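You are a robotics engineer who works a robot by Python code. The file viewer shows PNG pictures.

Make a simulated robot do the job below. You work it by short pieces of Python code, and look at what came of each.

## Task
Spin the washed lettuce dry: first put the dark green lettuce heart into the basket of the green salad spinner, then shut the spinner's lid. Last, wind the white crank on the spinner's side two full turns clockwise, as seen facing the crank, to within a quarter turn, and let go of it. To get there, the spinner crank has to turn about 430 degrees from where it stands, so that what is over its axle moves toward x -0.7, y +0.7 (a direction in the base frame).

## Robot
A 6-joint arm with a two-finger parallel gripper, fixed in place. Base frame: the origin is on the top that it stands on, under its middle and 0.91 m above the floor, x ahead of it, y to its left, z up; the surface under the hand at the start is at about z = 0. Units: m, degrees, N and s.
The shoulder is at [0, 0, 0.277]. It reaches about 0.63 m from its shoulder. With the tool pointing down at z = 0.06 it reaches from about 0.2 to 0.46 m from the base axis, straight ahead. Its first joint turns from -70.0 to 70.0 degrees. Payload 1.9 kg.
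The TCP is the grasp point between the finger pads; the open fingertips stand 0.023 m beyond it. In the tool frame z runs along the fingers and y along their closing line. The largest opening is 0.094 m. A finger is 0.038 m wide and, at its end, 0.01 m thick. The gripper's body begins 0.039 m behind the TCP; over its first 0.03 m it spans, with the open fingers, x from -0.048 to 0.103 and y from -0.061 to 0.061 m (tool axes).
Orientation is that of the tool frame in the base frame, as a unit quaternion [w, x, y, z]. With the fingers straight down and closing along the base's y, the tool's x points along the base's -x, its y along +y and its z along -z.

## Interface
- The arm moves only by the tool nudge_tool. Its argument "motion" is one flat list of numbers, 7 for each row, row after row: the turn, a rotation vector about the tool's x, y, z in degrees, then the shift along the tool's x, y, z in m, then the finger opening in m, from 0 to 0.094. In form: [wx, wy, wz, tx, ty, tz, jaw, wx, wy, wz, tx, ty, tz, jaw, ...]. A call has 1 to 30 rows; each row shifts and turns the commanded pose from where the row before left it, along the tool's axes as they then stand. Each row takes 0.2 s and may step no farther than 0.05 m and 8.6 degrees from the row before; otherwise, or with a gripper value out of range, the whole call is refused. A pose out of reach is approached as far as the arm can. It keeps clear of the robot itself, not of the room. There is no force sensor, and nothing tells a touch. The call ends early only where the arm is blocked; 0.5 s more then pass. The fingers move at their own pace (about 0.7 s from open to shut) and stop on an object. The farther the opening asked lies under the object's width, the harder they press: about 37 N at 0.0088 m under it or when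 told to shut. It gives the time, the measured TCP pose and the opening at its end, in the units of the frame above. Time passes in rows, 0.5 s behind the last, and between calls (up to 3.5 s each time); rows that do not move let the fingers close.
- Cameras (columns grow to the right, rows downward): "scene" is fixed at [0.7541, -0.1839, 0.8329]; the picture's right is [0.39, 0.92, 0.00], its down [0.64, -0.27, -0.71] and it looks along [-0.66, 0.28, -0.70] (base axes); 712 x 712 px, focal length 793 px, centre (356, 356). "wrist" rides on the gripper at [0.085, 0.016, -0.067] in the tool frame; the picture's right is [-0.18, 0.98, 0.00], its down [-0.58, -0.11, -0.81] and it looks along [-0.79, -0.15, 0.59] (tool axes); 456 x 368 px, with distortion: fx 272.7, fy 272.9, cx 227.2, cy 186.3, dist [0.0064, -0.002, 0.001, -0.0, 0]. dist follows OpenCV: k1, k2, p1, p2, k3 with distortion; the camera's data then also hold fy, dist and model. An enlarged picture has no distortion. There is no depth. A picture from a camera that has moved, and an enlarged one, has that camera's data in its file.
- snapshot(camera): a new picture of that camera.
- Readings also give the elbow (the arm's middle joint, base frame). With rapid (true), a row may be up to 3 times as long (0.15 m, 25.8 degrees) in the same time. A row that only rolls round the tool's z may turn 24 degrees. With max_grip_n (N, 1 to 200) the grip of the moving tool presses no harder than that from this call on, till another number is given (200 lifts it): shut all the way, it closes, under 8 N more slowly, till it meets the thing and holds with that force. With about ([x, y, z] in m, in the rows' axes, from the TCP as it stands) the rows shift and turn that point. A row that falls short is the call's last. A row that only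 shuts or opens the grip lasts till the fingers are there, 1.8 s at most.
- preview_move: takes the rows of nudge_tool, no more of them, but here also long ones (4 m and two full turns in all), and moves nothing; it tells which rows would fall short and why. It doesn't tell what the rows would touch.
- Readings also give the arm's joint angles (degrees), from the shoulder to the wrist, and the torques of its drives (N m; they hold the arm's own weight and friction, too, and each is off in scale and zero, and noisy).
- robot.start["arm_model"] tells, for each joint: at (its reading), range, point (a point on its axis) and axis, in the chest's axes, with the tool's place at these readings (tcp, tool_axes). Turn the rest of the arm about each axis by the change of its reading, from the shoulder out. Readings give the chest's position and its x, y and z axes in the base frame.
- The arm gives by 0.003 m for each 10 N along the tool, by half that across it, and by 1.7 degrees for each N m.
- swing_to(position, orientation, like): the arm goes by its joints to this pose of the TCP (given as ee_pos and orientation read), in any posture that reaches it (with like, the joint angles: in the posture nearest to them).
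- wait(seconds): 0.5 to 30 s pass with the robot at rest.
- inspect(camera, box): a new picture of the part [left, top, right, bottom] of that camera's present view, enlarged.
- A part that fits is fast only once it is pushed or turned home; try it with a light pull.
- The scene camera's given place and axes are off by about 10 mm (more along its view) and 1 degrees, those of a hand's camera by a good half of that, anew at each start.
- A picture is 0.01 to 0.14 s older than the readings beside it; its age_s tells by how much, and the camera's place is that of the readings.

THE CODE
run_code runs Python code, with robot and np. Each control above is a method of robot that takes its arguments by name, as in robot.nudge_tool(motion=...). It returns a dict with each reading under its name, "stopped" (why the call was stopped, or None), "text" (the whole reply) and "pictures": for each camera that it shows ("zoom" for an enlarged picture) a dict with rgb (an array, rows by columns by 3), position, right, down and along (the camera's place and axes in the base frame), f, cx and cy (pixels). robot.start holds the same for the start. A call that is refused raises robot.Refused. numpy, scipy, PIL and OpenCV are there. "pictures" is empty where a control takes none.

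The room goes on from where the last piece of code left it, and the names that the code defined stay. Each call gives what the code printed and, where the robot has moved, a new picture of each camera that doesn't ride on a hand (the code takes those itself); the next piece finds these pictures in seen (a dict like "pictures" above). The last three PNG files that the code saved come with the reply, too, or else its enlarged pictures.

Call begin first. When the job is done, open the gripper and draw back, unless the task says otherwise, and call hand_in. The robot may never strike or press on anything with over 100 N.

Request:
begin()

```text
The code runs in /workdir/runs/start0.
time_s: 0.0
ee_pos: [0.1884, 0.0025, 0.4342]
orientation: [0.0, 0.0, 1.0, 0.0]
grip_width: 0.0943
joint angles: [-1.0, -6.4, 0.0, 84.6, -45.3, 127.3, -44.3]
joint torques: [-0.39, -2.68, 0.19, -2.82, 0.06, 0.06, -0.01]
elbow: [-0.0056, 0.0, 0.5373]
chest position: [0.0001, 0.0006, 0.2767]
chest axes: [[1.0, 0.0, 0.0], [0.0, 1.0, 0.0], [0.0, 0.0, 1.0]]
at 0 s; pictures: scene
```

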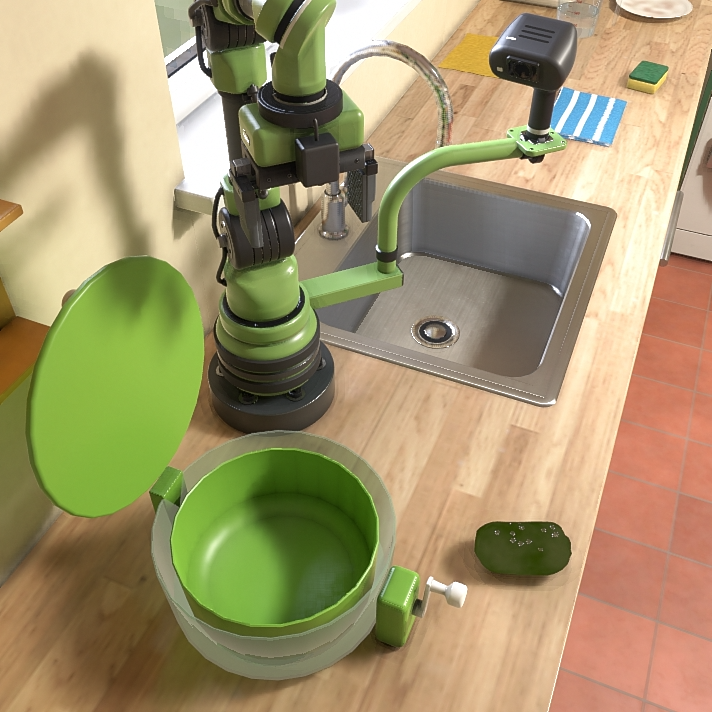

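```python
import json
for k,v in robot.start.items():
    if k=='pictures':
        for c,p in v.items(): print(c,{a:b for a,b in p.items() if a!='rgb'})
    else: print(k,v)
from PIL import Image
w=robot.snapshot(camera='wrist')
print(w.keys())
for c,p in w['pictures'].items():
    print(c,{a:b for a,b in p.items() if a!='rgb'})
Image.fromarray(w['pictures']['wrist']['rgb']).resize((912,736)).save('w.png')
z=robot.inspect(camera='scene',box=[350,500,590,680])
Image.fromarray(z['pictures']['zoom']['rgb']).save('z1.png')
print({a:b for a,b in z['pictures']['zoom'].items() if a!='rgb'})
z=robot.inspect(camera='scene',box=[0,240,300,540])
Image.fromarray(z['pictures']['zoom']['rgb']).save('z2.png')
```

```text
stopped None
text time_s: 0.0
ee_pos: [0.1884, 0.0025, 0.4342]
orientation: [0.0, 0.0, 1.0, 0.0]
grip_width: 0.0943
joint angles: [-1.0, -6.4, 0.0, 84.6, -45.3, 127.3, -44.3]
joint torques: [-0.39, -2.68, 0.19, -2.82, 0.06, 0.06, -0.01]
elbow: [-0.0056, 0.0, 0.5373]
chest position: [0.0001, 0.0006, 0.2767]
chest axes: [[1.0, 0.0, 0.0], [0.0, 1.0, 0.0], [0.0, 0.0, 1.0]]
time_s 0.0
ee_pos [0.1884, 0.0025, 0.4342]
orientation [0.0, 0.0, 1.0, 0.0]
grip_width 0.0943
joint angles [-1.0, -6.4, 0.0, 84.6, -45.3, 127.3, -44.3]
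joint torques [-0.39, -2.68, 0.19, -2.82, 0.06, 0.06, -0.01]
elbow [-0.0056, 0.0, 0.5373]
chest position [0.0001, 0.0006, 0.2767]
chest axes [[1.0, 0.0, 0.0], [0.0, 1.0, 0.0], [0.0, 0.0, 1.0]]
scene {'position': array([ 0.7541, -0.1839,  0.8329]), 'right': array([0.3862, 0.9224, 0.    ]), 'down': array([ 0.6449, -0.27  , -0.715 ]), 'along': array([-0.6595,  0.2761, -0.6992]), 'f': 792.7, 'cx': 356.0, 'cy': 356.0, 'age_s': 0.066}
wrist {'position': array([0.1029, 0.0203, 0.5012]), 'right': array([ 0.1846,  0.9828, -0.    ]), 'down': array([ 0.5817, -0.1092,  0.8061]), 'along': array([ 0.7922, -0.1488, -0.5918]), 'f': 272.7, 'cx': 227.2, 'cy': 186.3, 'fy': 272.9, 'dist': array([ 0.0064, -0.002 ,  0.001 , -0.    ,  0.    ]), 'model': 'radial', 'age_s': 0.031}
arm_model {'at': [-1.05, -6.45, 0.0, 84.63, -45.31, 127.34, -44.25], 'range': [[-68.0, 68.0], [-84.0, 118.0], [0.0, 0.0], [2.0, 147.0], [-164.0, 164.0], [-164.0, 164.0], [-172.0, 172.0]], 'point': [[0.0, 0.0, -0.107], [0.0, 0.0, 0.0], [-0.0087, -0.0002, 0.0768], [-0.0047, -0.0001, 0.2587], [0.0537, 0.001, 0.2958], [0.1883, 0.0035, 0.324], [0.1884, 0.0034, 0.264]], 'axis': [[0.0, 0.0, -1.0], [-0.0183, 0.9998, 0.0], [0.0, 0.0, 0.0], [-0.0183, 0.9998, 0.0], [0.9786, 0.0179, 0.2048], [0.6044, 0.6202, -0.5001], [0.0002, 0.0, -1.0]], 'slides': [False, False, False, False, False, False, False], 'tcp': [0.1884, 0.0034, 0.157], 'tool_axes': [[-1.0, 0.0, -0.0002], [0.0, 1.0, 0.0], [0.0002, 0.0, -1.0]]}
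dict_keys(['stopped', 'text', 'taken', 'pictures'])
wrist {'position': array([0.1029, 0.0203, 0.5012]), 'right': array([ 0.1846,  0.9828, -0.    ]), 'down': array([ 0.5817, -0.1092,  0.8061]), 'along': array([ 0.7922, -0.1488, -0.5918]), 'f': 272.7, 'cx': 227.2, 'cy': 186.3, 'fy': 272.9, 'dist': array([ 0.0064, -0.002 ,  0.001 , -0.    ,  0.    ]), 'model': 'radial', 'age_s': 0.031}
{'position': array([ 0.7541, -0.1839,  0.8329]), 'right': array([0.3862, 0.9224, 0.    ]), 'down': array([ 0.6449, -0.27  , -0.715 ]), 'along': array([-0.6595,  0.2761, -0.6992]), 'f': 2351.6, 'cx': 17.8, 'cy': -338.2, 'age_s': 0.066}
at 0 s; pictures: w.png, z1.png, z2.png
```

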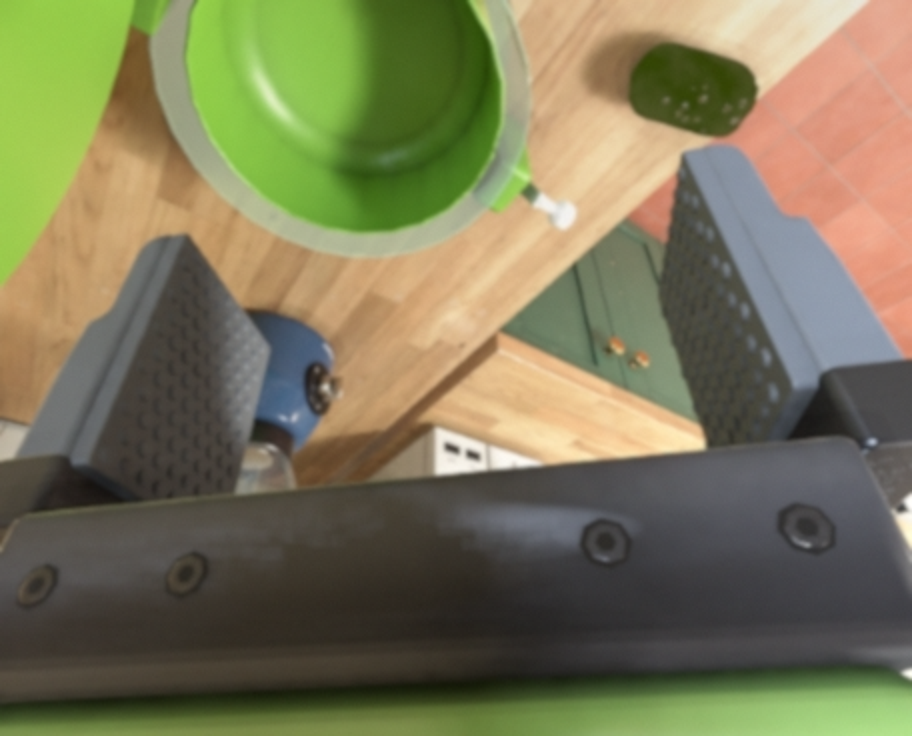

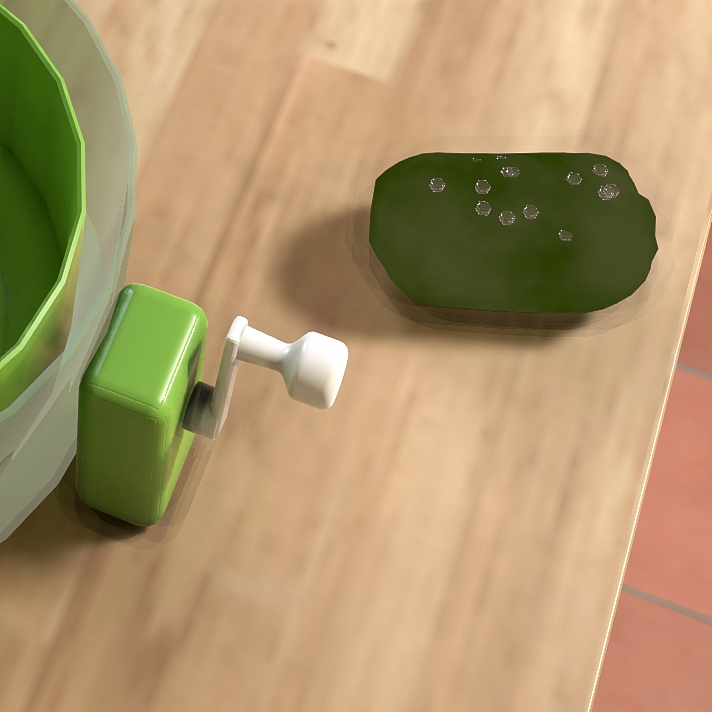

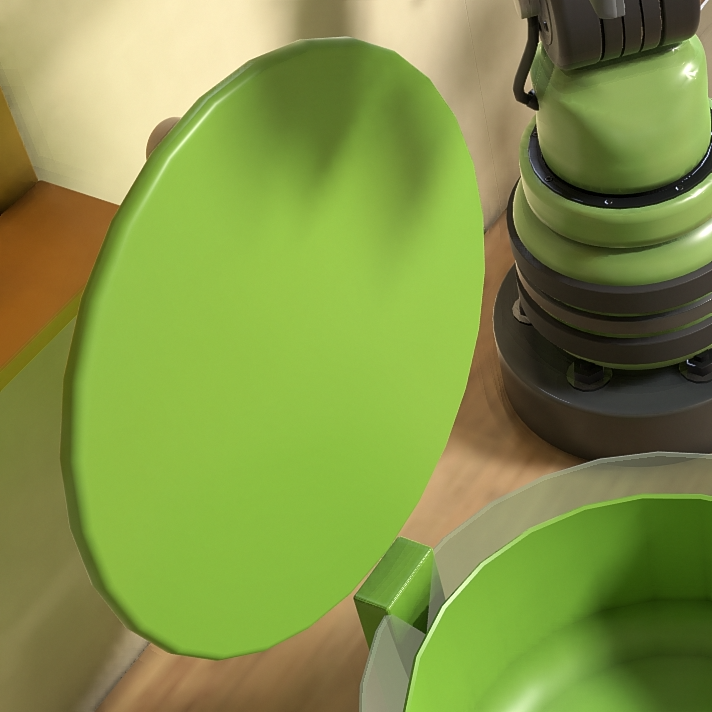

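```python
from scipy.spatial.transform import Rotation as Rot
import cv2
np.set_printoptions(precision=4,suppress=True)
def ray(p,u,v):
    x=(u-p['cx'])/p['f']; y=(v-p['cy'])/p.get('fy',p['f'])
    d=p['right']*x+p['down']*y+p['along']
    return np.array(p['position']),d/np.linalg.norm(d)
def tri(*rs):
    A=np.zeros((3,3));b=np.zeros(3)
    for o,d in rs:
        M=np.eye(3)-np.outer(d,d);A+=M;b+=M@o
    x=np.linalg.solve(A,b)
    return x,[round(float(np.linalg.norm(np.cross(x-o,d))),4) for o,d in rs]
def onz(p,u,v,z):
    o,d=ray(p,u,v);return o+d*(z-o[2])/d[2]
def proj(p,X):
    d=np.array(X)-p['position'];z=d@p['along']
    return np.array([p['cx']+p['f']*(d@p['right'])/z,p['cy']+p.get('fy',p['f'])*(d@p['down'])/z])
S0=robot.start['pictures']['scene'];W0=robot.start['pictures']['wrist']
print('knob',tri(ray(S0,456,595),ray(W0,281.5,107)))
print('lettuce',tri(ray(S0,523,548),ray(W0,346,45)))
print('hub',tri(ray(S0,417,606),ray(W0,265,96)))
print('hinge',tri(ray(S0,167,482),ray(W0,74,5)))
for uv in [(555,403),(552,712),(600,490),(640,340),(272,430)]: print(uv,onz(S0,*uv,0))
for z in [0.1,0.12,0.14,0.16]:
    print(z,[onz(S0,*uv,z) for uv in [(173,545),(378,540),(275,449),(275,627)]])
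    print(z,[onz(W0,*uv,z) for uv in [(94,25),(250,50),(186,115)]])
print(proj(S0,[0,0,0]),proj(S0,robot.start['ee_pos']))
```

```text
knob (array([0.4218, 0.0611, 0.1034]), [0.003, 0.003])
lettuce (array([0.3685, 0.1809, 0.035 ]), [0.0052, 0.0052])
hub (array([0.4079, 0.0304, 0.0817]), [0.0015, 0.0015])
hinge (array([ 0.2003, -0.1757,  0.1427]), [0.0037, 0.0037])
(555, 403) [0.1652 0.3683 0.    ]
(552, 712) [0.5301 0.1287 0.    ]
(600, 490) [0.3157 0.3385 0.    ]
(640, 340) [0.1044 0.5605 0.    ]
(272, 430) [ 0.0579 -0.0174  0.    ]
0.1 [array([ 0.2528, -0.1849,  0.1   ]), array([0.3313, 0.0186, 0.1   ]), array([ 0.1707, -0.0434,  0.1   ]), array([ 0.3825, -0.1144,  0.1   ])]
0.1 [array([ 0.2374, -0.1916,  0.1   ]), array([0.3115, 0.0154, 0.1   ]), array([ 0.4091, -0.1141,  0.1   ])]
0.12 [array([ 0.2664, -0.1849,  0.12  ]), array([0.3428, 0.0131, 0.12  ]), array([ 0.1867, -0.0472,  0.12  ]), array([ 0.3926, -0.1163,  0.12  ])]
0.12 [array([ 0.2307, -0.1811,  0.12  ]), array([0.3011, 0.0157, 0.12  ]), array([ 0.3938, -0.1074,  0.12  ])]
0.14 [array([ 0.2801, -0.1849,  0.14  ]), array([0.3544, 0.0075, 0.14  ]), array([ 0.2026, -0.051 ,  0.14  ]), array([ 0.4028, -0.1182,  0.14  ])]
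0.14 [array([ 0.224 , -0.1705,  0.14  ]), array([0.2907, 0.0159, 0.14  ]), array([ 0.3785, -0.1007,  0.14  ])]
0.16 [array([ 0.2938, -0.1848,  0.16  ]), array([0.3659, 0.002 , 0.16  ]), array([ 0.2185, -0.0549,  0.16  ]), array([ 0.4129, -0.12  ,  0.16  ])]
0.16 [array([ 0.2173, -0.1599,  0.16  ]), array([0.2803, 0.0162, 0.16  ]), array([ 0.3633, -0.094 ,  0.16  ])]
[270.7295 397.7583] [303.5475 209.3909]
at 0 s; pictures: none, as the robot has not moved
```

```python
AM=robot.start['arm_model'];CH=np.array([0,0,0.277])
AT=np.array(AM['at']);RG=np.array(AM['range']);PT=np.array(AM['point'])+CH;AX=np.array(AM['axis'])
T0=np.array(AM['tcp'])+CH;R0=np.array(AM['tool_axes']).T
def fk(q,full=False):
    R=np.eye(3);t=np.zeros(3);pts=[]
    for i in range(7):
        pts.append(R@PT[i]+t)
        if i==2: continue
        Ri=Rot.from_rotvec(AX[i]/np.linalg.norm(AX[i])*np.radians(q[i]-AT[i])).as_matrix()
        t=t+R@(PT[i]-Ri@PT[i]);R=R@Ri
    if full: return R@T0+t,R@R0,pts
    return R@T0+t,R@R0
from scipy.optimize import least_squares
IDX=[0,1,3,4,5,6]
def ik(p,R,q0):
    def f(x):
        q=np.zeros(7);q[IDX]=x;pp,RR=fk(q)
        return np.r_[(pp-p)*10,Rot.from_matrix(RR.T@R).as_rotvec()]
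    x0=np.clip(np.array(q0,float)[IDX],RG[IDX,0]+1e-3,RG[IDX,1]-1e-3)
    s=least_squares(f,x0,bounds=(RG[IDX,0],RG[IDX,1]))
    q=np.zeros(7);q[IDX]=s.x
    return q,float(np.linalg.norm(s.fun))
def q2R(o): return Rot.from_quat([o[1],o[2],o[3],o[0]]).as_matrix()
def R2q(R):
    x=Rot.from_matrix(R).as_quat();return [float(x[3]),float(x[0]),float(x[1]),float(x[2])]
class St: pass
st=St();st.p=np.array(robot.start['ee_pos']);st.R=q2R(robot.start['orientation']);st.jaw=0.094;st.last=robot.start
def rows_for(poses,step=0.025,ang=6,p=None,R=None):
    p=st.p.copy() if p is None else p;R=st.R.copy() if R is None else R;rows=[]
    for (p1,R1,j) in poses:
        p1=np.array(p1,float);rv=Rot.from_matrix(R.T@R1).as_rotvec()
        n=int(max(1,np.ceil(np.linalg.norm(p1-p)/step-1e-9),np.ceil(np.degrees(np.linalg.norm(rv))/ang-1e-9)))
        dp=(p1-p)/n
        for k in range(n):
            rows.append([*np.degrees(rv/n),*(R.T@dp),j]);R=R@Rot.from_rotvec(rv/n).as_matrix();p=p+dp
    return rows,p,R
def show(r):
    print('t',r['time_s'],'p',r['ee_pos'],'grip',r['grip_width'],'q',r['joint angles'],'tau',r['joint torques'],'stop',r['stopped'],
      'err mm',np.round((np.array(r['ee_pos'])-st.p)*1000,1),'deg',round(np.degrees(Rot.from_matrix(st.R.T@q2R(r['orientation'])).magnitude()),2))
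def sync(r=None):
    r=r or st.last;st.p=np.array(r['ee_pos']);st.R=q2R(r['orientation'])
def path(poses,step=0.025,ang=6,quiet=False,**kw):
    rows,p,R=rows_for(poses,step,ang)
    for i in range(0,len(rows),30):
        r=robot.nudge_tool(motion=[float(x) for row in rows[i:i+30] for x in row],**kw);st.last=r
        if r['stopped']:
            print('STOPPED',r['text']);sync(r);return r
    st.p,st.R,st.jaw=p,R,poses[-1][2]
    if not quiet: show(r)
    return r
def go(p=None,R=None,jaw=None,**kw):
    return path([(st.p if p is None else p,st.R if R is None else R,st.jaw if jaw is None else jaw)],**kw)
def prev(poses,step=0.04,ang=8):
    rows,p,R=rows_for(poses,step,ang)
    if len(rows)>30: rows,p,R=rows_for(poses,1,170)
    print(robot.preview_move(motion=[float(x) for row in rows for x in row])['text'])
RD=q2R([0,0,1,0])
def Rz(a): return Rot.from_euler('z',a,degrees=True).as_matrix()
def Rax(ax,a): return Rot.from_rotvec(np.array(ax,float)/np.linalg.norm(ax)*np.radians(a)).as_matrix()
PICS={}
def snap(name,cam='wrist',scale=2):
    p=robot.snapshot(camera=cam)['pictures'][cam];PICS[name]=p
    im=Image.fromarray(p['rgb'])
    if cam=='wrist': im=im.resize((im.width*scale,im.height*scale),Image.LANCZOS)
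    im.save(name+'.png');return p
def zoom(name,cam,box):
    p=robot.inspect(camera=cam,box=[int(b) for b in box])['pictures']['zoom'];PICS[name]=p
    Image.fromarray(p['rgb']).save(name+'.png');print(name,p['rgb'].shape);return p
print(fk(robot.start['joint angles']))
# view pose: tool tipped back toward the base so the camera looks down
for p,R in [([0.28,0.13,0.25],Rz(23)@RD),([0.37,0.18,0.03],Rz(23)@RD),([0.37,0.18,0.15],Rz(23)@RD)]:
    print(ik(np.array(p),R,AT))
prev([([0.22,0.10,0.43],Rz(23)@RD,0.094),([0.28,0.13,0.25],Rz(23)@RD,0.094)])
```

```text
(array([0.1887, 0.0032, 0.4339]), array([[-1.    , -0.0004,  0.0003],
       [-0.0004,  1.    , -0.0003],
       [-0.0003, -0.0003, -1.    ]]))
(array([-24.9091,  23.3019,   0.    ,  98.8233, -18.6299,  67.9403,
       -16.7076]), 3.390897416163099e-11)
(array([-25.9448,  73.5728,   0.    ,  62.7396, -13.3949,  50.894 ,
       -10.4348]), 6.277773966932601e-13)
(array([-25.9458,  55.6045,   0.    ,  66.0417, -18.8211,  68.5244,
       -15.862 ]), 6.67970954895273e-10)
every row is in reach
at 0 s; pictures: scene
```

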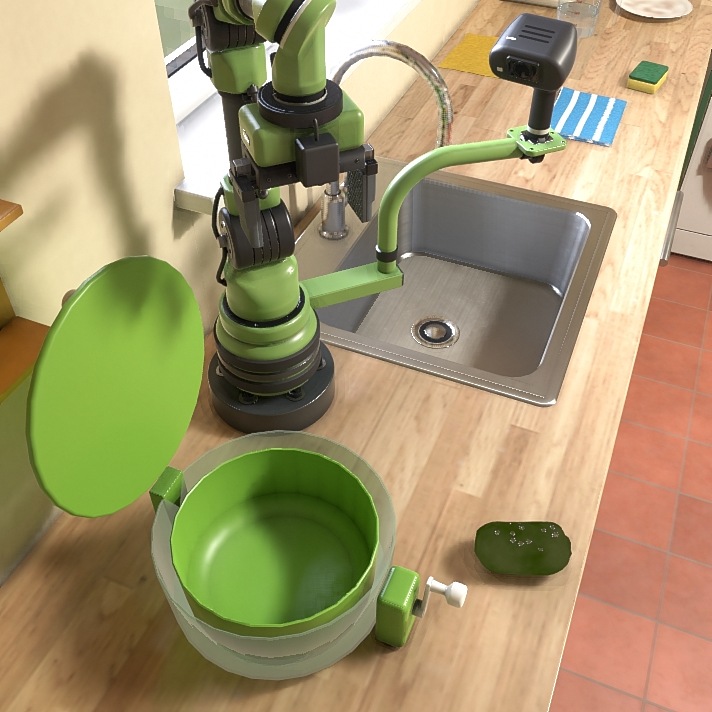

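```python
go([0.22,0.07,0.40],Rz(15)@RD)
snap('w1')
go([0.27,0.09,0.25],Rz(15)@RD)
snap('w2')
```

```text
t 1.4 p [0.2218, 0.0713, 0.3982] grip 0.0943 q [-17.9, 1.5, 0.0, 86.6, -36.9, 112.5, -33.9] tau [-0.61, -3.36, 0.2, -3.17, 0.13, -0.03, -0.05] stop None err mm [ 1.8  1.3 -1.8] deg 0.26
t 3.4 p [0.2715, 0.0908, 0.2494] grip 0.0943 q [-18.6, 18.8, 0.0, 106.1, -17.7, 64.7, -13.9] tau [0.03, -5.02, 0.23, -2.44, 0.13, -0.03, 0.03] stop None err mm [ 1.5  0.8 -0.6] deg 0.17
at 3 s; pictures: scene, w1.png, w2.png
```

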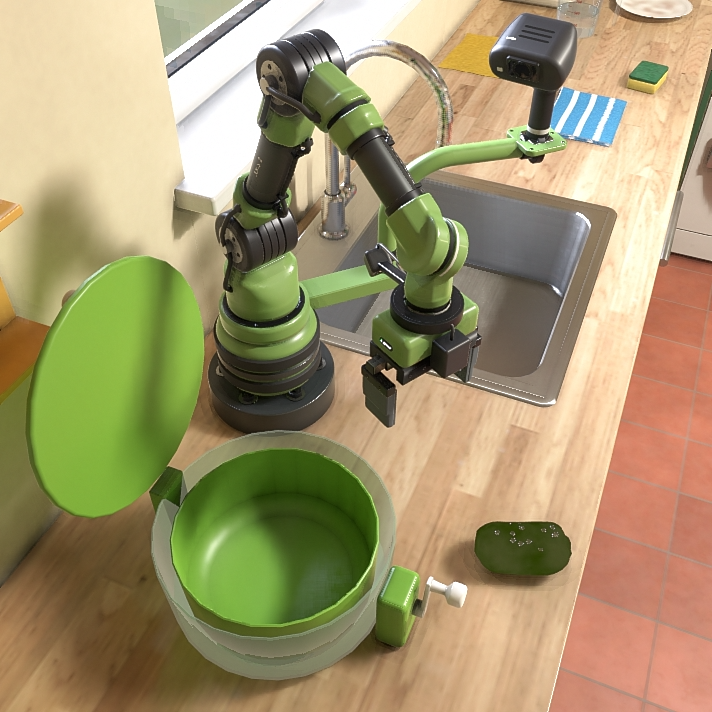

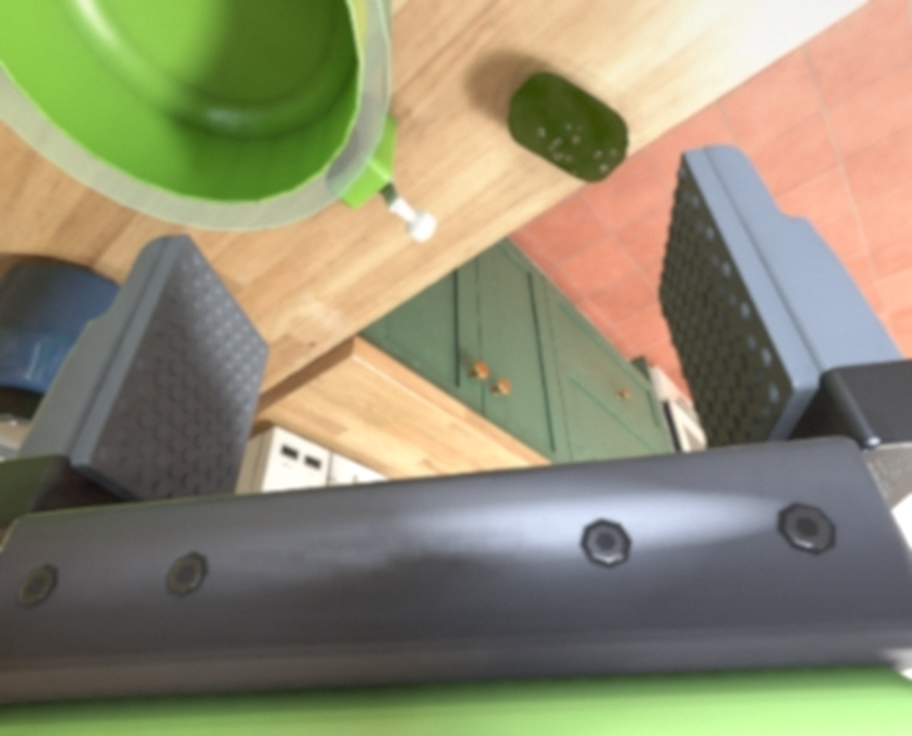

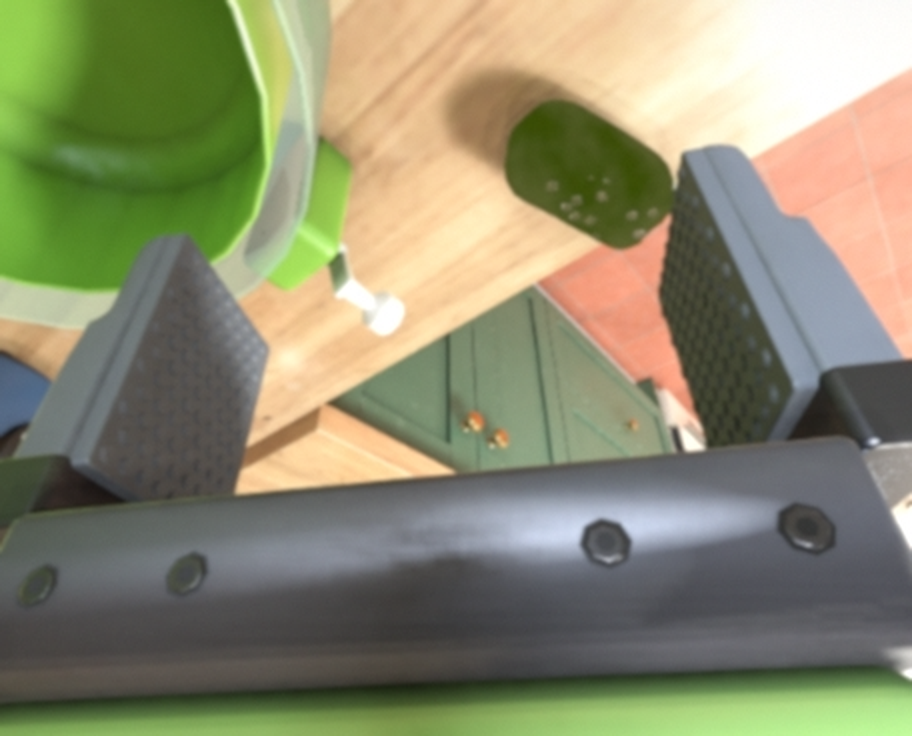

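```python
zoom('s_crank','scene',[365,550,485,670])
zoom('w2_crank','wrist',[120,60,240,180])
zoom('w2_let','wrist',[235,25,355,145])
```

```text
s_crank (712, 712, 3)
w2_crank (373, 456, 3)
w2_let (373, 456, 3)
at 3 s; pictures: s_crank.png, w2_crank.png, w2_let.png
```

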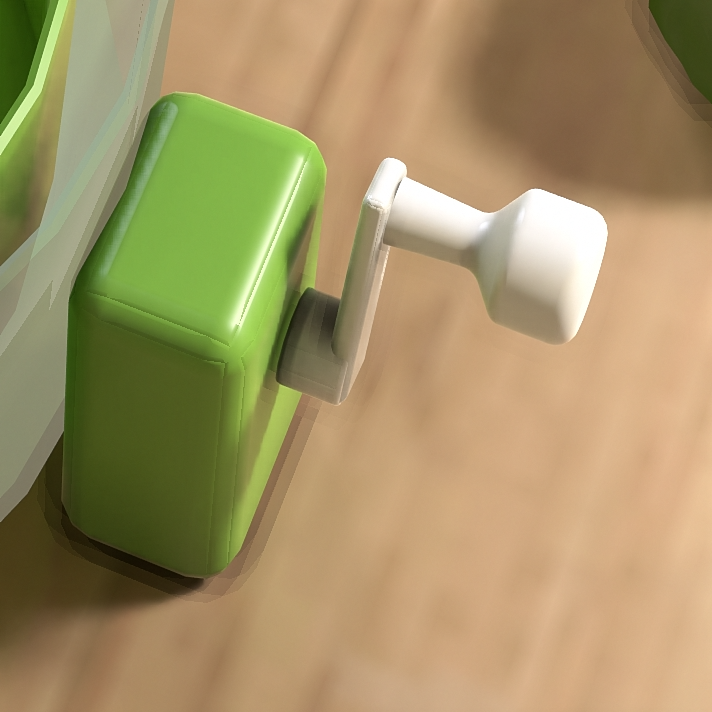

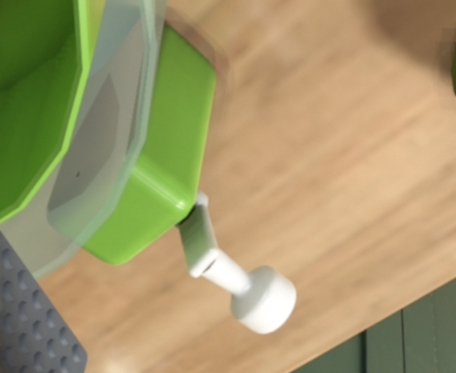

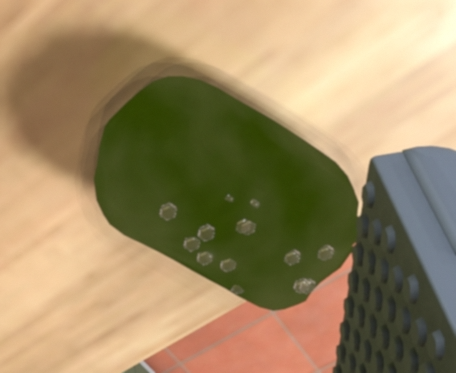

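```python
q=st.last['joint angles']
for p,y in [([0.33,0.16,0.22],-20),([0.37,0.18,0.22],-70),([0.39,0.18,0.2],-113),([0.37,0.18,0.03],-113)]:
    q,e=ik(np.array(p),Rz(y)@RD,q);print(q,e)
go([0.33,0.16,0.22],Rz(-20)@RD); snap('w3'); 
go([0.37,0.18,0.22],Rz(-70)@RD); snap('w4');
go([0.39,0.18,0.20],Rz(-113)@RD); snap('w5');
```

```text
[-25.8681  38.1211   0.      81.1334 -19.7925  71.4509  26.0886] 1.0533379796939338e-15
[-25.9442  49.3691   0.      58.6029 -24.8324  85.5334  71.1236] 2.2411684152907183e-13
[-24.7781  56.45     0.      49.4672 -25.8492  88.1588 111.9405] 1.2658792045903566e-14
[-25.943   73.5645   0.      62.7613 -13.3903  50.8781 125.568 ] 1.9130564752677613e-15
t 5.1 p [0.3296, 0.1613, 0.2199] grip 0.0943 q [-26.1, 38.3, 0.0, 80.5, -20.0, 72.0, 26.1] tau [0.08, -7.61, 0.21, -2.86, 0.12, -0.01, -0.06] stop None err mm [-0.4  1.3 -0.1] deg 0.22
t 7.5 p [0.3688, 0.1818, 0.2204] grip 0.0943 q [-26.1, 49.6, 0.0, 57.9, -25.0, 86.4, 70.9] tau [-0.4, -7.97, 0.23, -3.38, 0.05, 0.1, 0.01] stop None err mm [-1.2  1.8  0.4] deg 0.34
t 9.6 p [0.3897, 0.1799, 0.1988] grip 0.0943 q [-24.8, 56.7, 0.0, 49.2, -25.9, 88.5, 111.8] tau [-0.41, -8.36, 0.23, -3.27, 0.06, 0.06, 0.02] stop None err mm [-0.3 -0.1 -1.2] deg 0.3
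at 10 s; pictures: scene, w3.png, w4.png, w5.png
```

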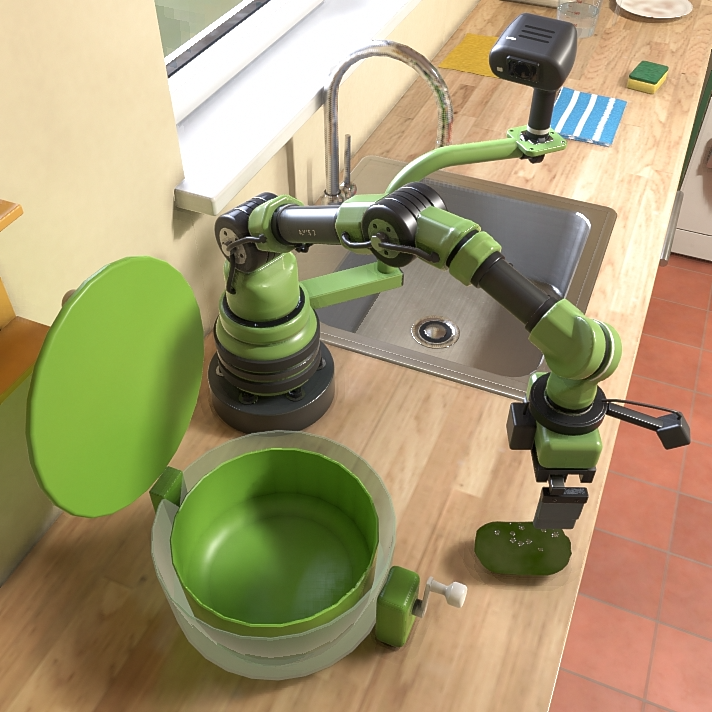

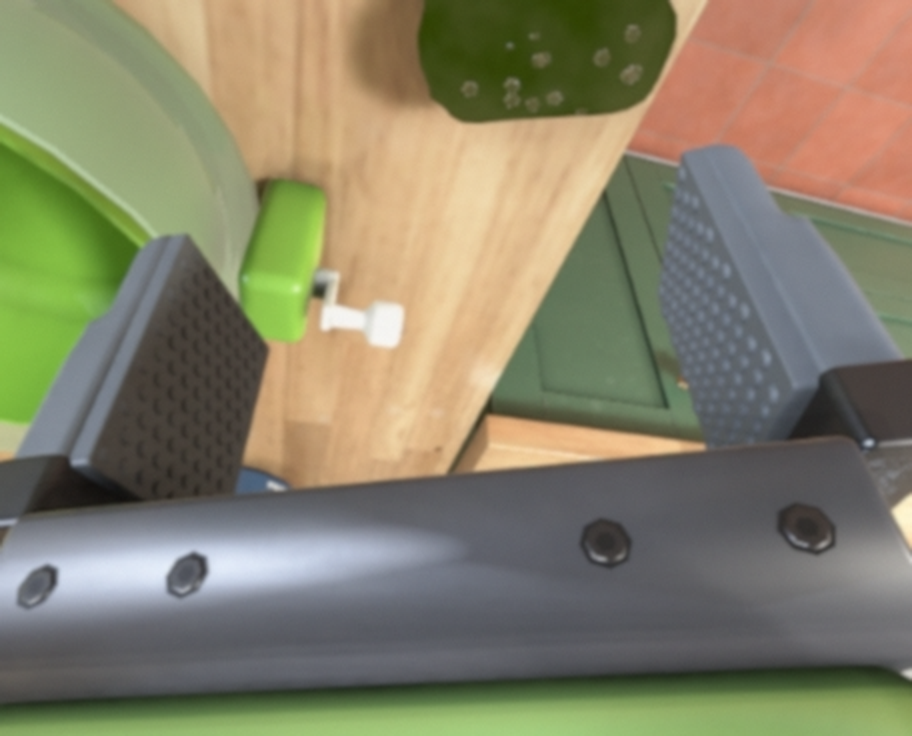

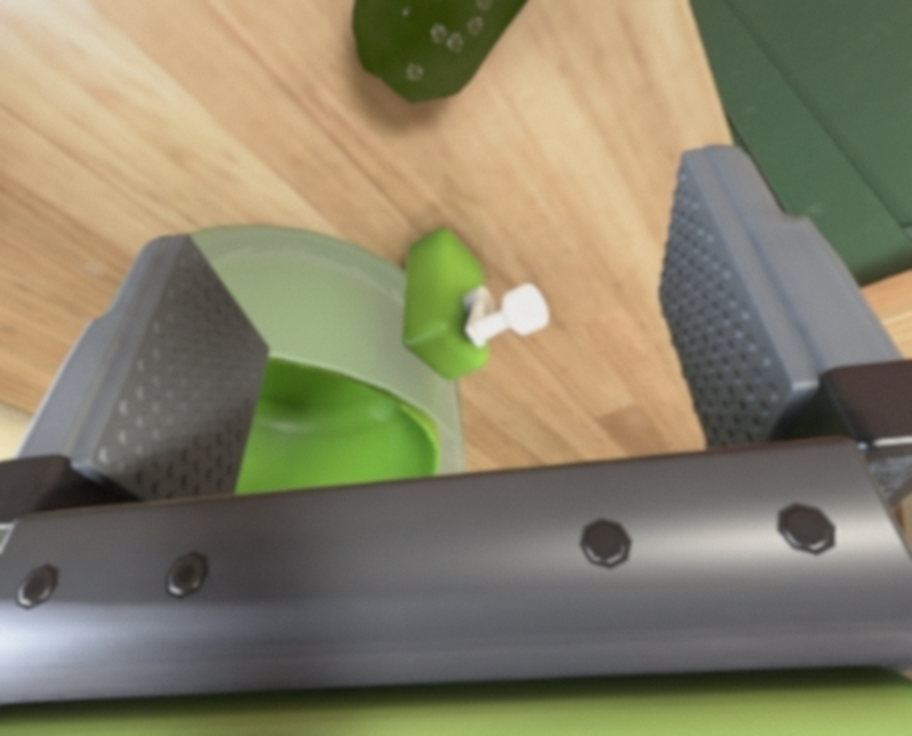

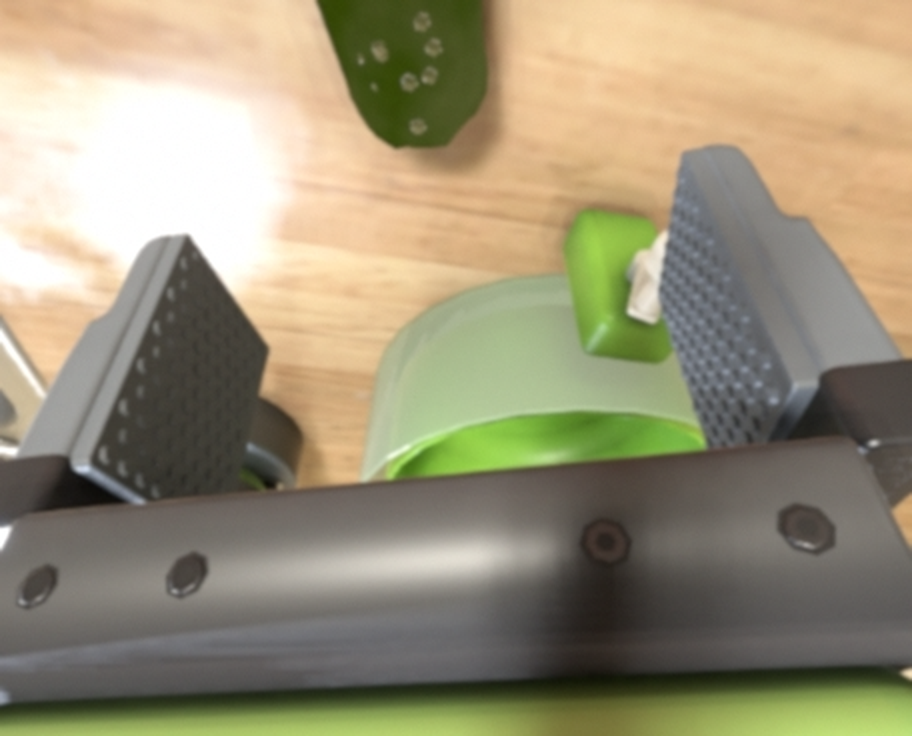

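```python
go([0.425,0.12,0.18],Rz(-122)@RD); snap('w6');
u=proj(PICS['w6'],[0.42,0.05,0.085]);print(u)
zoom('w6c','wrist',[u[0]-60,u[1]-48,u[0]+60,u[1]+48])
```

```text
t 10.9 p [0.4249, 0.1187, 0.1802] grip 0.0943 q [-15.7, 62.6, 0.0, 42.0, -26.5, 89.7, 111.2] tau [0.08, -9.01, 0.25, -3.19, -0.04, 0.04, -0.05] stop None err mm [-0.1 -1.3  0.2] deg 0.17
[284.1112 125.9568]
w6c (373, 456, 3)
at 11 s; pictures: scene, w6.png, w6c.png
```

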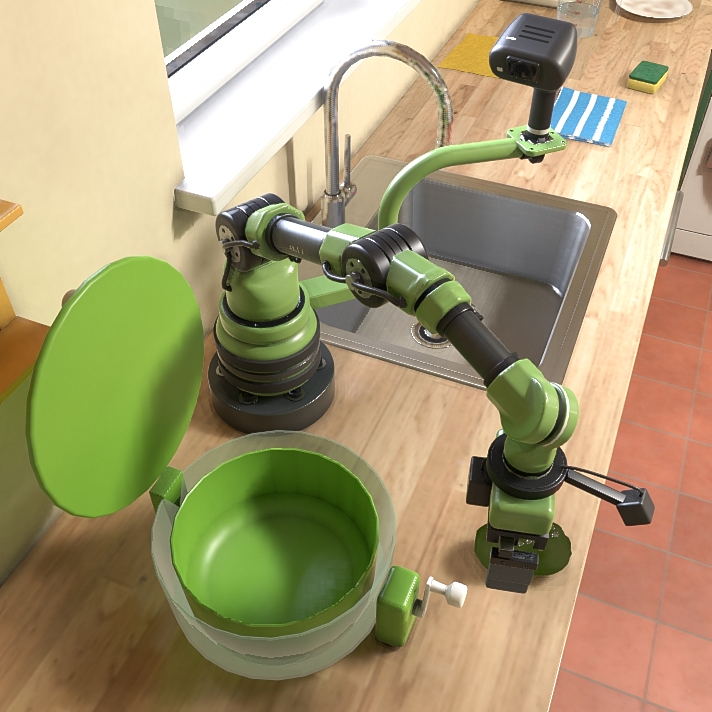

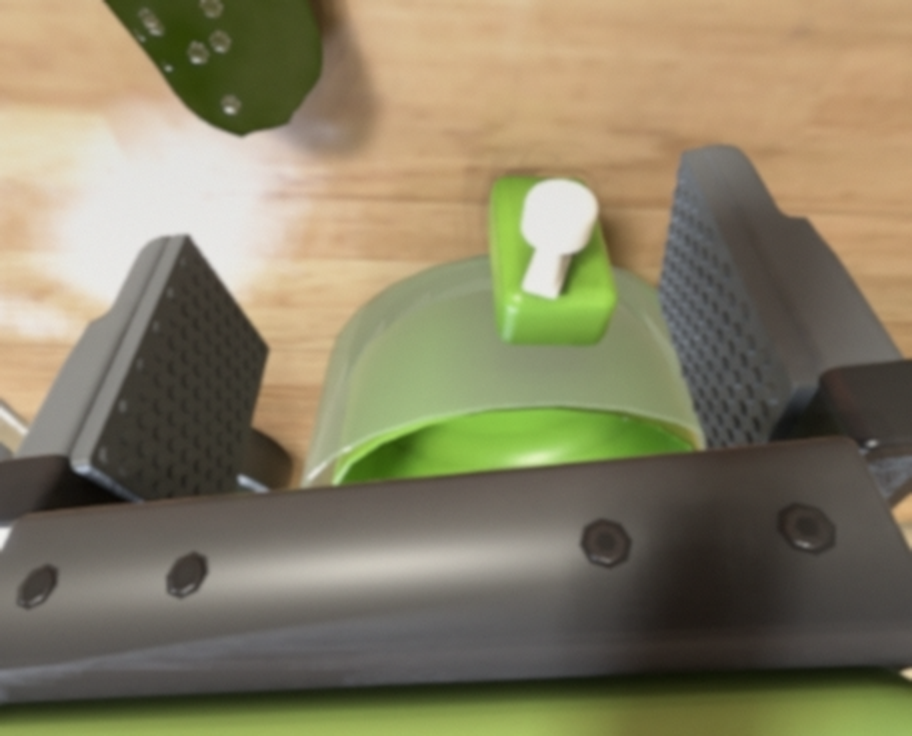

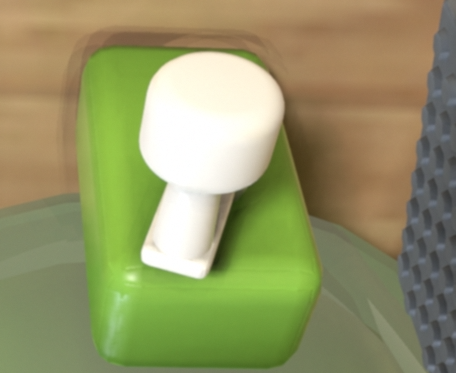

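```python
PICS['S0']=S0;PICS['W0']=W0
PICS['z1']=dict(S0,f=2351.6,cx=17.8,cy=-338.2)
# wrist mount in tool frame (nominal) from the start
Rw0=np.c_[W0['right'],W0['down'],W0['along']];Rm=RD.T@Rw0;tm=RD.T@(W0['position']-np.array(robot.start['ee_pos']))
def isscene(p): return np.linalg.norm(np.array(p['position'])-S0['position'])<1e-3
CAL=np.zeros(12)
def cor(p,c=None):
    c=CAL if c is None else c
    k=c[:6] if isscene(p) else c[6:]
    R=np.c_[p['right'],p['down'],p['along']];R2=R@Rot.from_rotvec(k[3:]).as_matrix()
    return dict(p,position=p['position']+R@k[:3],right=R2[:,0],down=R2[:,1],along=R2[:,2])
def h(*a): return tuple(x/2 for x in a)   # 2x picture -> edge-based pixel coords
OBS={
'z1':dict(A=(437,185),B=(483,187),C=(483,208),D=(507,218),E=(531,212),F=(510,172),G=(574,178),H=(600,170),I=(608,191)),
's_crank':dict(K=(545,266)),
'w2_let':dict(A=(168,211),B=(206,232),C=(191,244),D=(205,258),E=(228,265),F=(246,227),G=(293,257),H=(326,252),I=(304,286)),
'w2_crank':dict(K=(264,299)),
'w3':dict(A=h(470,89),B=h(512,84),C=h(512,101),D=h(533,104),E=h(555,98),F=h(541,60),G=h(602,57),H=h(633,33),I=h(630,74),K=h(384,324)),
'w4':dict(A=h(414,72),B=h(438,33),C=h(455,42),D=h(475,25),K=h(525,309)),
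'w5':dict(A=h(418,126),B=h(409,82),C=h(430,75),D=h(433,47),E=h(422,21),F=h(379,51)),
'w6':dict(A=h(231,104),B=h(197,52),C=h(220,41),D=h(211,7),F=h(151,22)),
'w6c':dict(K=(212,122)),'w1':dict(K=h(420,227),A=h(541,132)),'W0':dict(K=h(563,214))}
def projd(p,X):
    d=np.array(X)-p['position'];z=d@p['along'];x=d@p['right']/z;y=d@p['down']/z
    if 'dist' in p and p['dist'] is not None:
        k1,k2,p1,p2,k3=p['dist'];r2=x*x+y*y;s=1+k1*r2+k2*r2*r2
        x,y=x*s+2*p1*x*y+p2*(r2+2*x*x),y*s+p1*(r2+2*y*y)+2*p2*x*y
    return np.array([p['cx']+p['f']*x,p['cy']+p.get('fy',p['f'])*y])
def bundle(OBS,extra=None):
    names=sorted({k for o in OBS.values() for k in o})
    X0=[tri(*[ray(PICS[n],*o[k]) for n,o in OBS.items() if k in o])[0] for k in names]
    sig=np.r_[.01,.01,.015,[np.radians(1)]*3,.006,.006,.008,[np.radians(.6)]*3]
    def f(x):
        c=x[:12];X=dict(zip(names,x[12:].reshape(-1,3)));r=[c/sig]
        for n,o in OBS.items():
            p=cor(PICS[n],c)
            for k,uv in o.items():
                r.append((projd(p,X[k])-uv)/p['f']/(0.001 if isscene(p) else 0.003))
        if extra: r.append(extra(c,X))
        return np.concatenate(r)
    s=least_squares(f,np.r_[np.zeros(12),np.ravel(X0)],loss='soft_l1')
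    print('rms',np.sqrt(np.mean(s.fun[12:]**2)),'max',abs(s.fun[12:]).max())
    return s.x[:12],dict(zip(names,s.x[12:].reshape(-1,3)))
CAL,X=bundle(OBS)
print(CAL[:3],np.degrees(CAL[3:6]),CAL[6:9],np.degrees(CAL[9:]))
for k in X: print(k,X[k])
def T(*a): return tri(*[ray(cor(PICS[n]),u,v) for n,u,v in a])
def Z(n,u,v,z): return onz(cor(PICS[n]),u,v,z)
print('arm top',T(('s_crank',385,183),('w6c',172,272),('w2_crank',203,266)))
print('lettuce',T(('z1',513,232),('w2_let',226,192),('w1',284,63),('W0',346,45)))
```

```text
rms 0.40338057918590225 max 1.4248273607446482
[ 0.0027  0.0034 -0.0028] [-0.3552  0.0188 -0.3175] [0.0007 0.0034 0.0045] [0.4121 1.1491 0.1379]
A [0.3621 0.1577 0.06  ]
B [0.3692 0.1734 0.0598]
C [0.3765 0.1703 0.0575]
D [0.3827 0.1771 0.0565]
E [0.3847 0.1864 0.0573]
F [0.3667 0.1873 0.059 ]
G [0.3788 0.209  0.0576]
H [0.378  0.2224 0.0541]
I [0.3897 0.2169 0.0599]
K [0.4311 0.0683 0.0958]
arm top (array([0.4082, 0.0474, 0.1023]), [0.0003, 0.0006, 0.0005])
lettuce (array([0.3747, 0.1891, 0.0252]), [0.001, 0.0017, 0.0001, 0.0009])
at 11 s; pictures: none, as the robot has not moved
```

```python
def fitcirc(obs,x0):
    def f(x):
        return [np.linalg.norm(Z(n,u,v,x[2])[:2]-x[:2])-x[3] for n,l in obs.items() for u,v in l]
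    s=least_squares(f,x0);print(s.x,np.round(s.fun*1000,1));return s.x
bk=fitcirc({'S0':[(172,545),(275,448),(379,540),(275,627),(200,476),(350,474),(198,603),(352,600)],
 'W0':[h(188,50),h(212,150),h(280,208),h(370,231),h(450,207),h(495,145),h(500,80)],
 'w1':[h(0,70),h(100,160),h(230,200),h(330,165),h(358,80)],'w6':[h(400,428),h(530,408),h(640,420)]},[0.3,-0.07,0.12,0.1])
bw=fitcirc({'S0':[(151,535),(275,431),(396,520),(285,653)],
 'W0':[h(150,50),h(180,160),h(260,228),h(370,257),h(470,222),h(525,140)],
 'w1':[h(0,140),h(100,200),h(230,231),h(340,200)]},[0.3,-0.07,0.12,0.12])
from PIL import ImageDraw
def overlay(n,curves,out=None,scale=None):
    p=cor(PICS[n]);im=Image.fromarray(p['rgb']);s=scale or (2 if im.width<500 else 1)
    im=im.resize((im.width*s,im.height*s),Image.LANCZOS);d=ImageDraw.Draw(im)
    for c in curves:
        c=np.atleast_2d(c);uv=[tuple(projd(p,x)*s) for x in c if (x-p['position'])@p['along']>0.01]
        if len(uv)==1: d.ellipse([uv[0][0]-3,uv[0][1]-3,uv[0][0]+3,uv[0][1]+3],outline=(255,0,0))
        elif uv: d.line(uv,fill=(255,0,0),width=1)
    im.save((out or n+'_o')+'.png')
def circ(c,r,a=(1,0,0),b=(0,1,0)):
    return np.array([np.array(c)+r*(np.cos(t)*np.array(a)+np.sin(t)*np.array(b)) for t in np.linspace(0,2*np.pi,60)])
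overlay('S0',[circ(bk[:3],bk[3]),circ(bw[:3],bw[3]),circ([*bw[:2],0],bw[3])])
zoom('s_sp','scene',[130,410,410,690])
for a,b in [((430,153),(600,153)),((420,310),(590,312))]:
    PICS['z1']['rgb']=None
    d=Z('z1',*b,0.03)-Z('z1',*a,0.03);print(np.degrees(np.arctan2(d[1],d[0])))
print(Z('z1',370,225,0.028),Z('z1',657,235,0.028),Z('z1',513,153,0.028),Z('z1',513,311,0.028))
```

```text
[ 0.2975 -0.0827  0.1128  0.1104] [-4.7  0.3  1.3 -2.2  1.9 -1.4 -3.1  4.6 -0.4  4.6 -0.2 -2.9 -1.3 -1.5
 -2.2  2.7  1.8 -0.7  2.3 -1.5  2.6 -0.2  0.4]
[ 0.301  -0.0868  0.1221  0.1306] [-7.4  2.5  1.5  4.4 -1.9  2.8 -3.3 -5.6 -4.5  0.1  9.4  2.2 -2.5  2.4]
s_sp (712, 712, 3)
67.64914518583609
66.87830409786297
[0.3519 0.1387 0.028 ] [0.3986 0.2403 0.028 ] [0.3446 0.2078 0.028 ] [0.4057 0.171  0.028 ]
at 11 s; pictures: S0_o.png, s_sp.png
```

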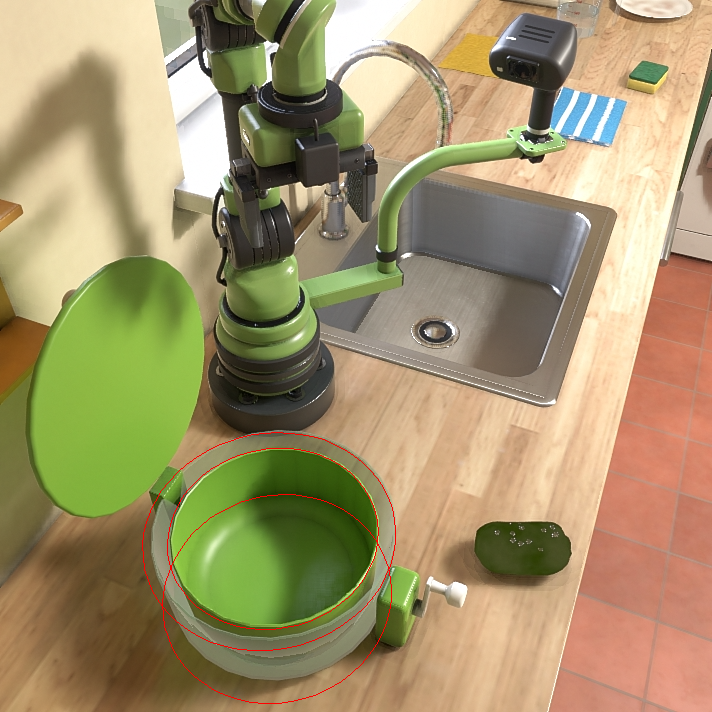

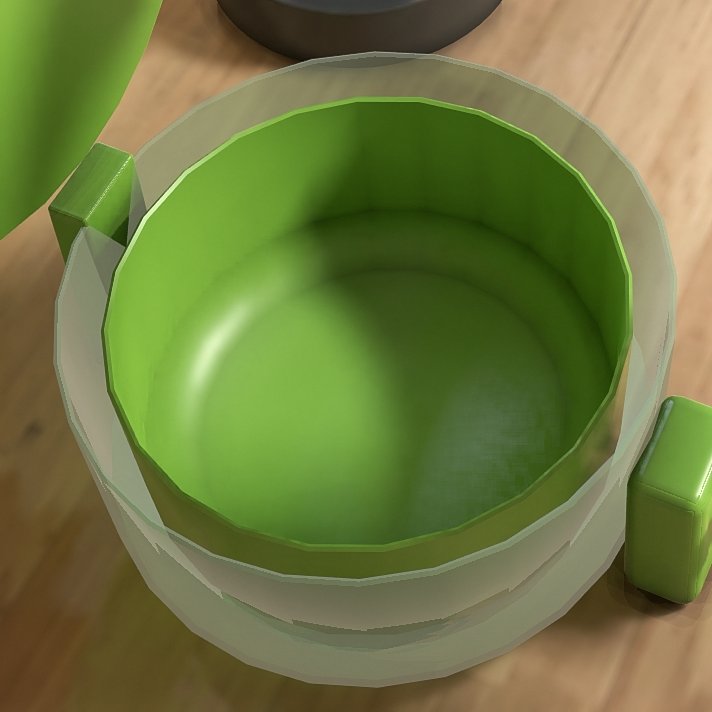

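```python
bk=fitcirc({'s_sp':[(104,335),(385,97),(632,300),(345,549),(150,210),(560,160),(175,475),(550,470)],
 'W0':[h(188,50),h(212,150),h(280,208),h(370,231),h(450,207),h(495,145),h(500,80)],
 'w1':[h(0,70),h(100,160),h(230,200),h(330,165),h(358,80)],'w6':[h(400,428),h(530,408),h(640,420)]},[0.3,-0.07,0.12,0.1])
bw=fitcirc({'s_sp':[(55,340),(375,52),(677,300),(360,583),(133,160),(580,115),(160,527),(565,505)],
 'W0':[h(150,50),h(180,160),h(260,228),h(370,257),h(470,222),h(525,140)],
 'w1':[h(0,140),h(100,200),h(230,231),h(340,200)]},[0.3,-0.07,0.12,0.12])
for z in [0.0,0.01,0.02,0.03,0.04]:
    P=[Z('s_sp',*uv,z) for uv in [(200,420),(390,269),(568,410),(250,325),(520,320)]]
    s=least_squares(lambda x:[np.linalg.norm(p[:2]-x[:2])-x[2] for p in P],[.3,-.08,.08]);print(z,s.x)
zoom('s_lid','scene',[0,240,300,540])
# lid: disc hinged at H, axis a
AXD=np.array([0.7071,0.7071,0]);LAT=np.array([-0.7071,0.7071,0]);UP=np.array([0,0,1.])
lp={'s_lid':[(340,37),(430,78),(484,250),(465,410),(400,540),(300,632),(215,659),(120,622),(62,460),(80,300),(160,140),(240,70)],
    'W0':[h(130,30),h(105,110),h(60,200),h(0,288)]}
def lidres(x):
    hx,hy,hz,yaw,op,L,r=x
    d=np.array([np.cos(yaw),np.sin(yaw),0]);a=np.cross(UP,d);e=d*np.cos(op)+UP*np.sin(op);n=np.cross(e,a)
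    c=np.array([hx,hy,hz])+e*L;res=[]
    for nm,l in lp.items():
        for uv in l:
            o,dd=ray(cor(PICS[nm]),*uv);P=o+dd*((c-o)@n)/(dd@n);res.append(np.linalg.norm(P-c)-r)
    res+=list(np.array([hx,hy])+d[:2]*L-bw[:2])+[hz-bw[2]-0.005]
    return res
s=least_squares(lidres,[0.2,-0.18,0.13,0.78,1.8,0.14,0.125]);print(s.x,np.degrees(s.x[3:5]),np.round(s.fun*1000,1))
print(T(('s_sp',92,185),('W0',74,5)))
```

```text
[ 0.2973 -0.082   0.1135  0.1095] [-2.2 -0.2  0.8 -2.1 -2.  -0.4 -6.3 -2.3  0.7  5.7  0.7 -2.3 -1.1 -1.4
 -2.   3.6  2.5 -0.2  2.5 -1.3  3.7  1.4  2. ]
[ 0.2995 -0.0842  0.13    0.1259] [-3.5 -1.   3.4  0.4 -4.9  0.8 -2.2  1.1  1.7  5.  -2.5 -5.8 -4.6  1.2
  9.   1.5 -2.8  3.3]
0.0 [ 0.2888 -0.0796  0.0845]
0.01 [ 0.2945 -0.0808  0.0835]
0.02 [ 0.3001 -0.0821  0.0825]
0.03 [ 0.3058 -0.0833  0.0815]
0.04 [ 0.3114 -0.0845  0.0804]
s_lid (712, 712, 3)
[ 0.2027 -0.1759  0.1368  0.7714  1.6565  0.1349  0.131 ] [44.1965 94.908 ] [-1.9 -2.  -1.2  6.3  4.1 -2.1 -3.7 -2.5 -0.4  2.5  2.7 -0.6 -4.5  0.1
 -0.1  3.3  0.   2.4  1.8]
(array([ 0.2083, -0.1751,  0.1327]), [0.0016, 0.0016])
at 11 s; pictures: s_lid.png
```

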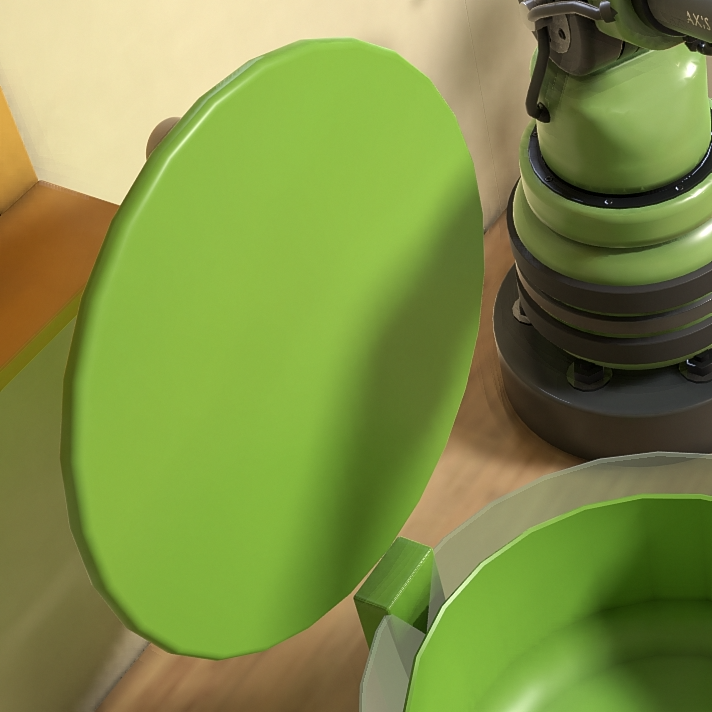

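```python
RL=Rz(-112.7)@RD
go([0.3745,0.1893,0.16],RL)
go([0.3745,0.1893,0.09],RL,step=0.015)
snap('w7');
overlay('w7',[[0.3745,0.1893,0.028],[[0.3745,0.1893,0.028]+s*RL[:,0]*0.055 for s in (-1,1)],[[0.3745,0.1893,0.028]+s*RL[:,1]*0.028 for s in (-1,1)]],'w7')
```

```text
t 12.3 p [0.3753, 0.1894, 0.1603] grip 0.0943 q [-26.9, 56.6, 0.0, 60.8, -20.8, 73.7, 119.4] tau [-0.55, -8.97, 0.21, -2.76, 0.14, -0.01, -0.06] stop None err mm [0.8 0.1 0.3] deg 0.38
t 13.9 p [0.3733, 0.1892, 0.0918] grip 0.0943 q [-26.8, 65.0, 0.0, 63.1, -16.6, 60.7, 123.6] tau [-0.26, -8.38, 0.23, -2.97, 0.08, -0.06, 0.02] stop None err mm [-1.2 -0.1  1.8] deg 0.34
at 14 s; pictures: scene, w7.png
```

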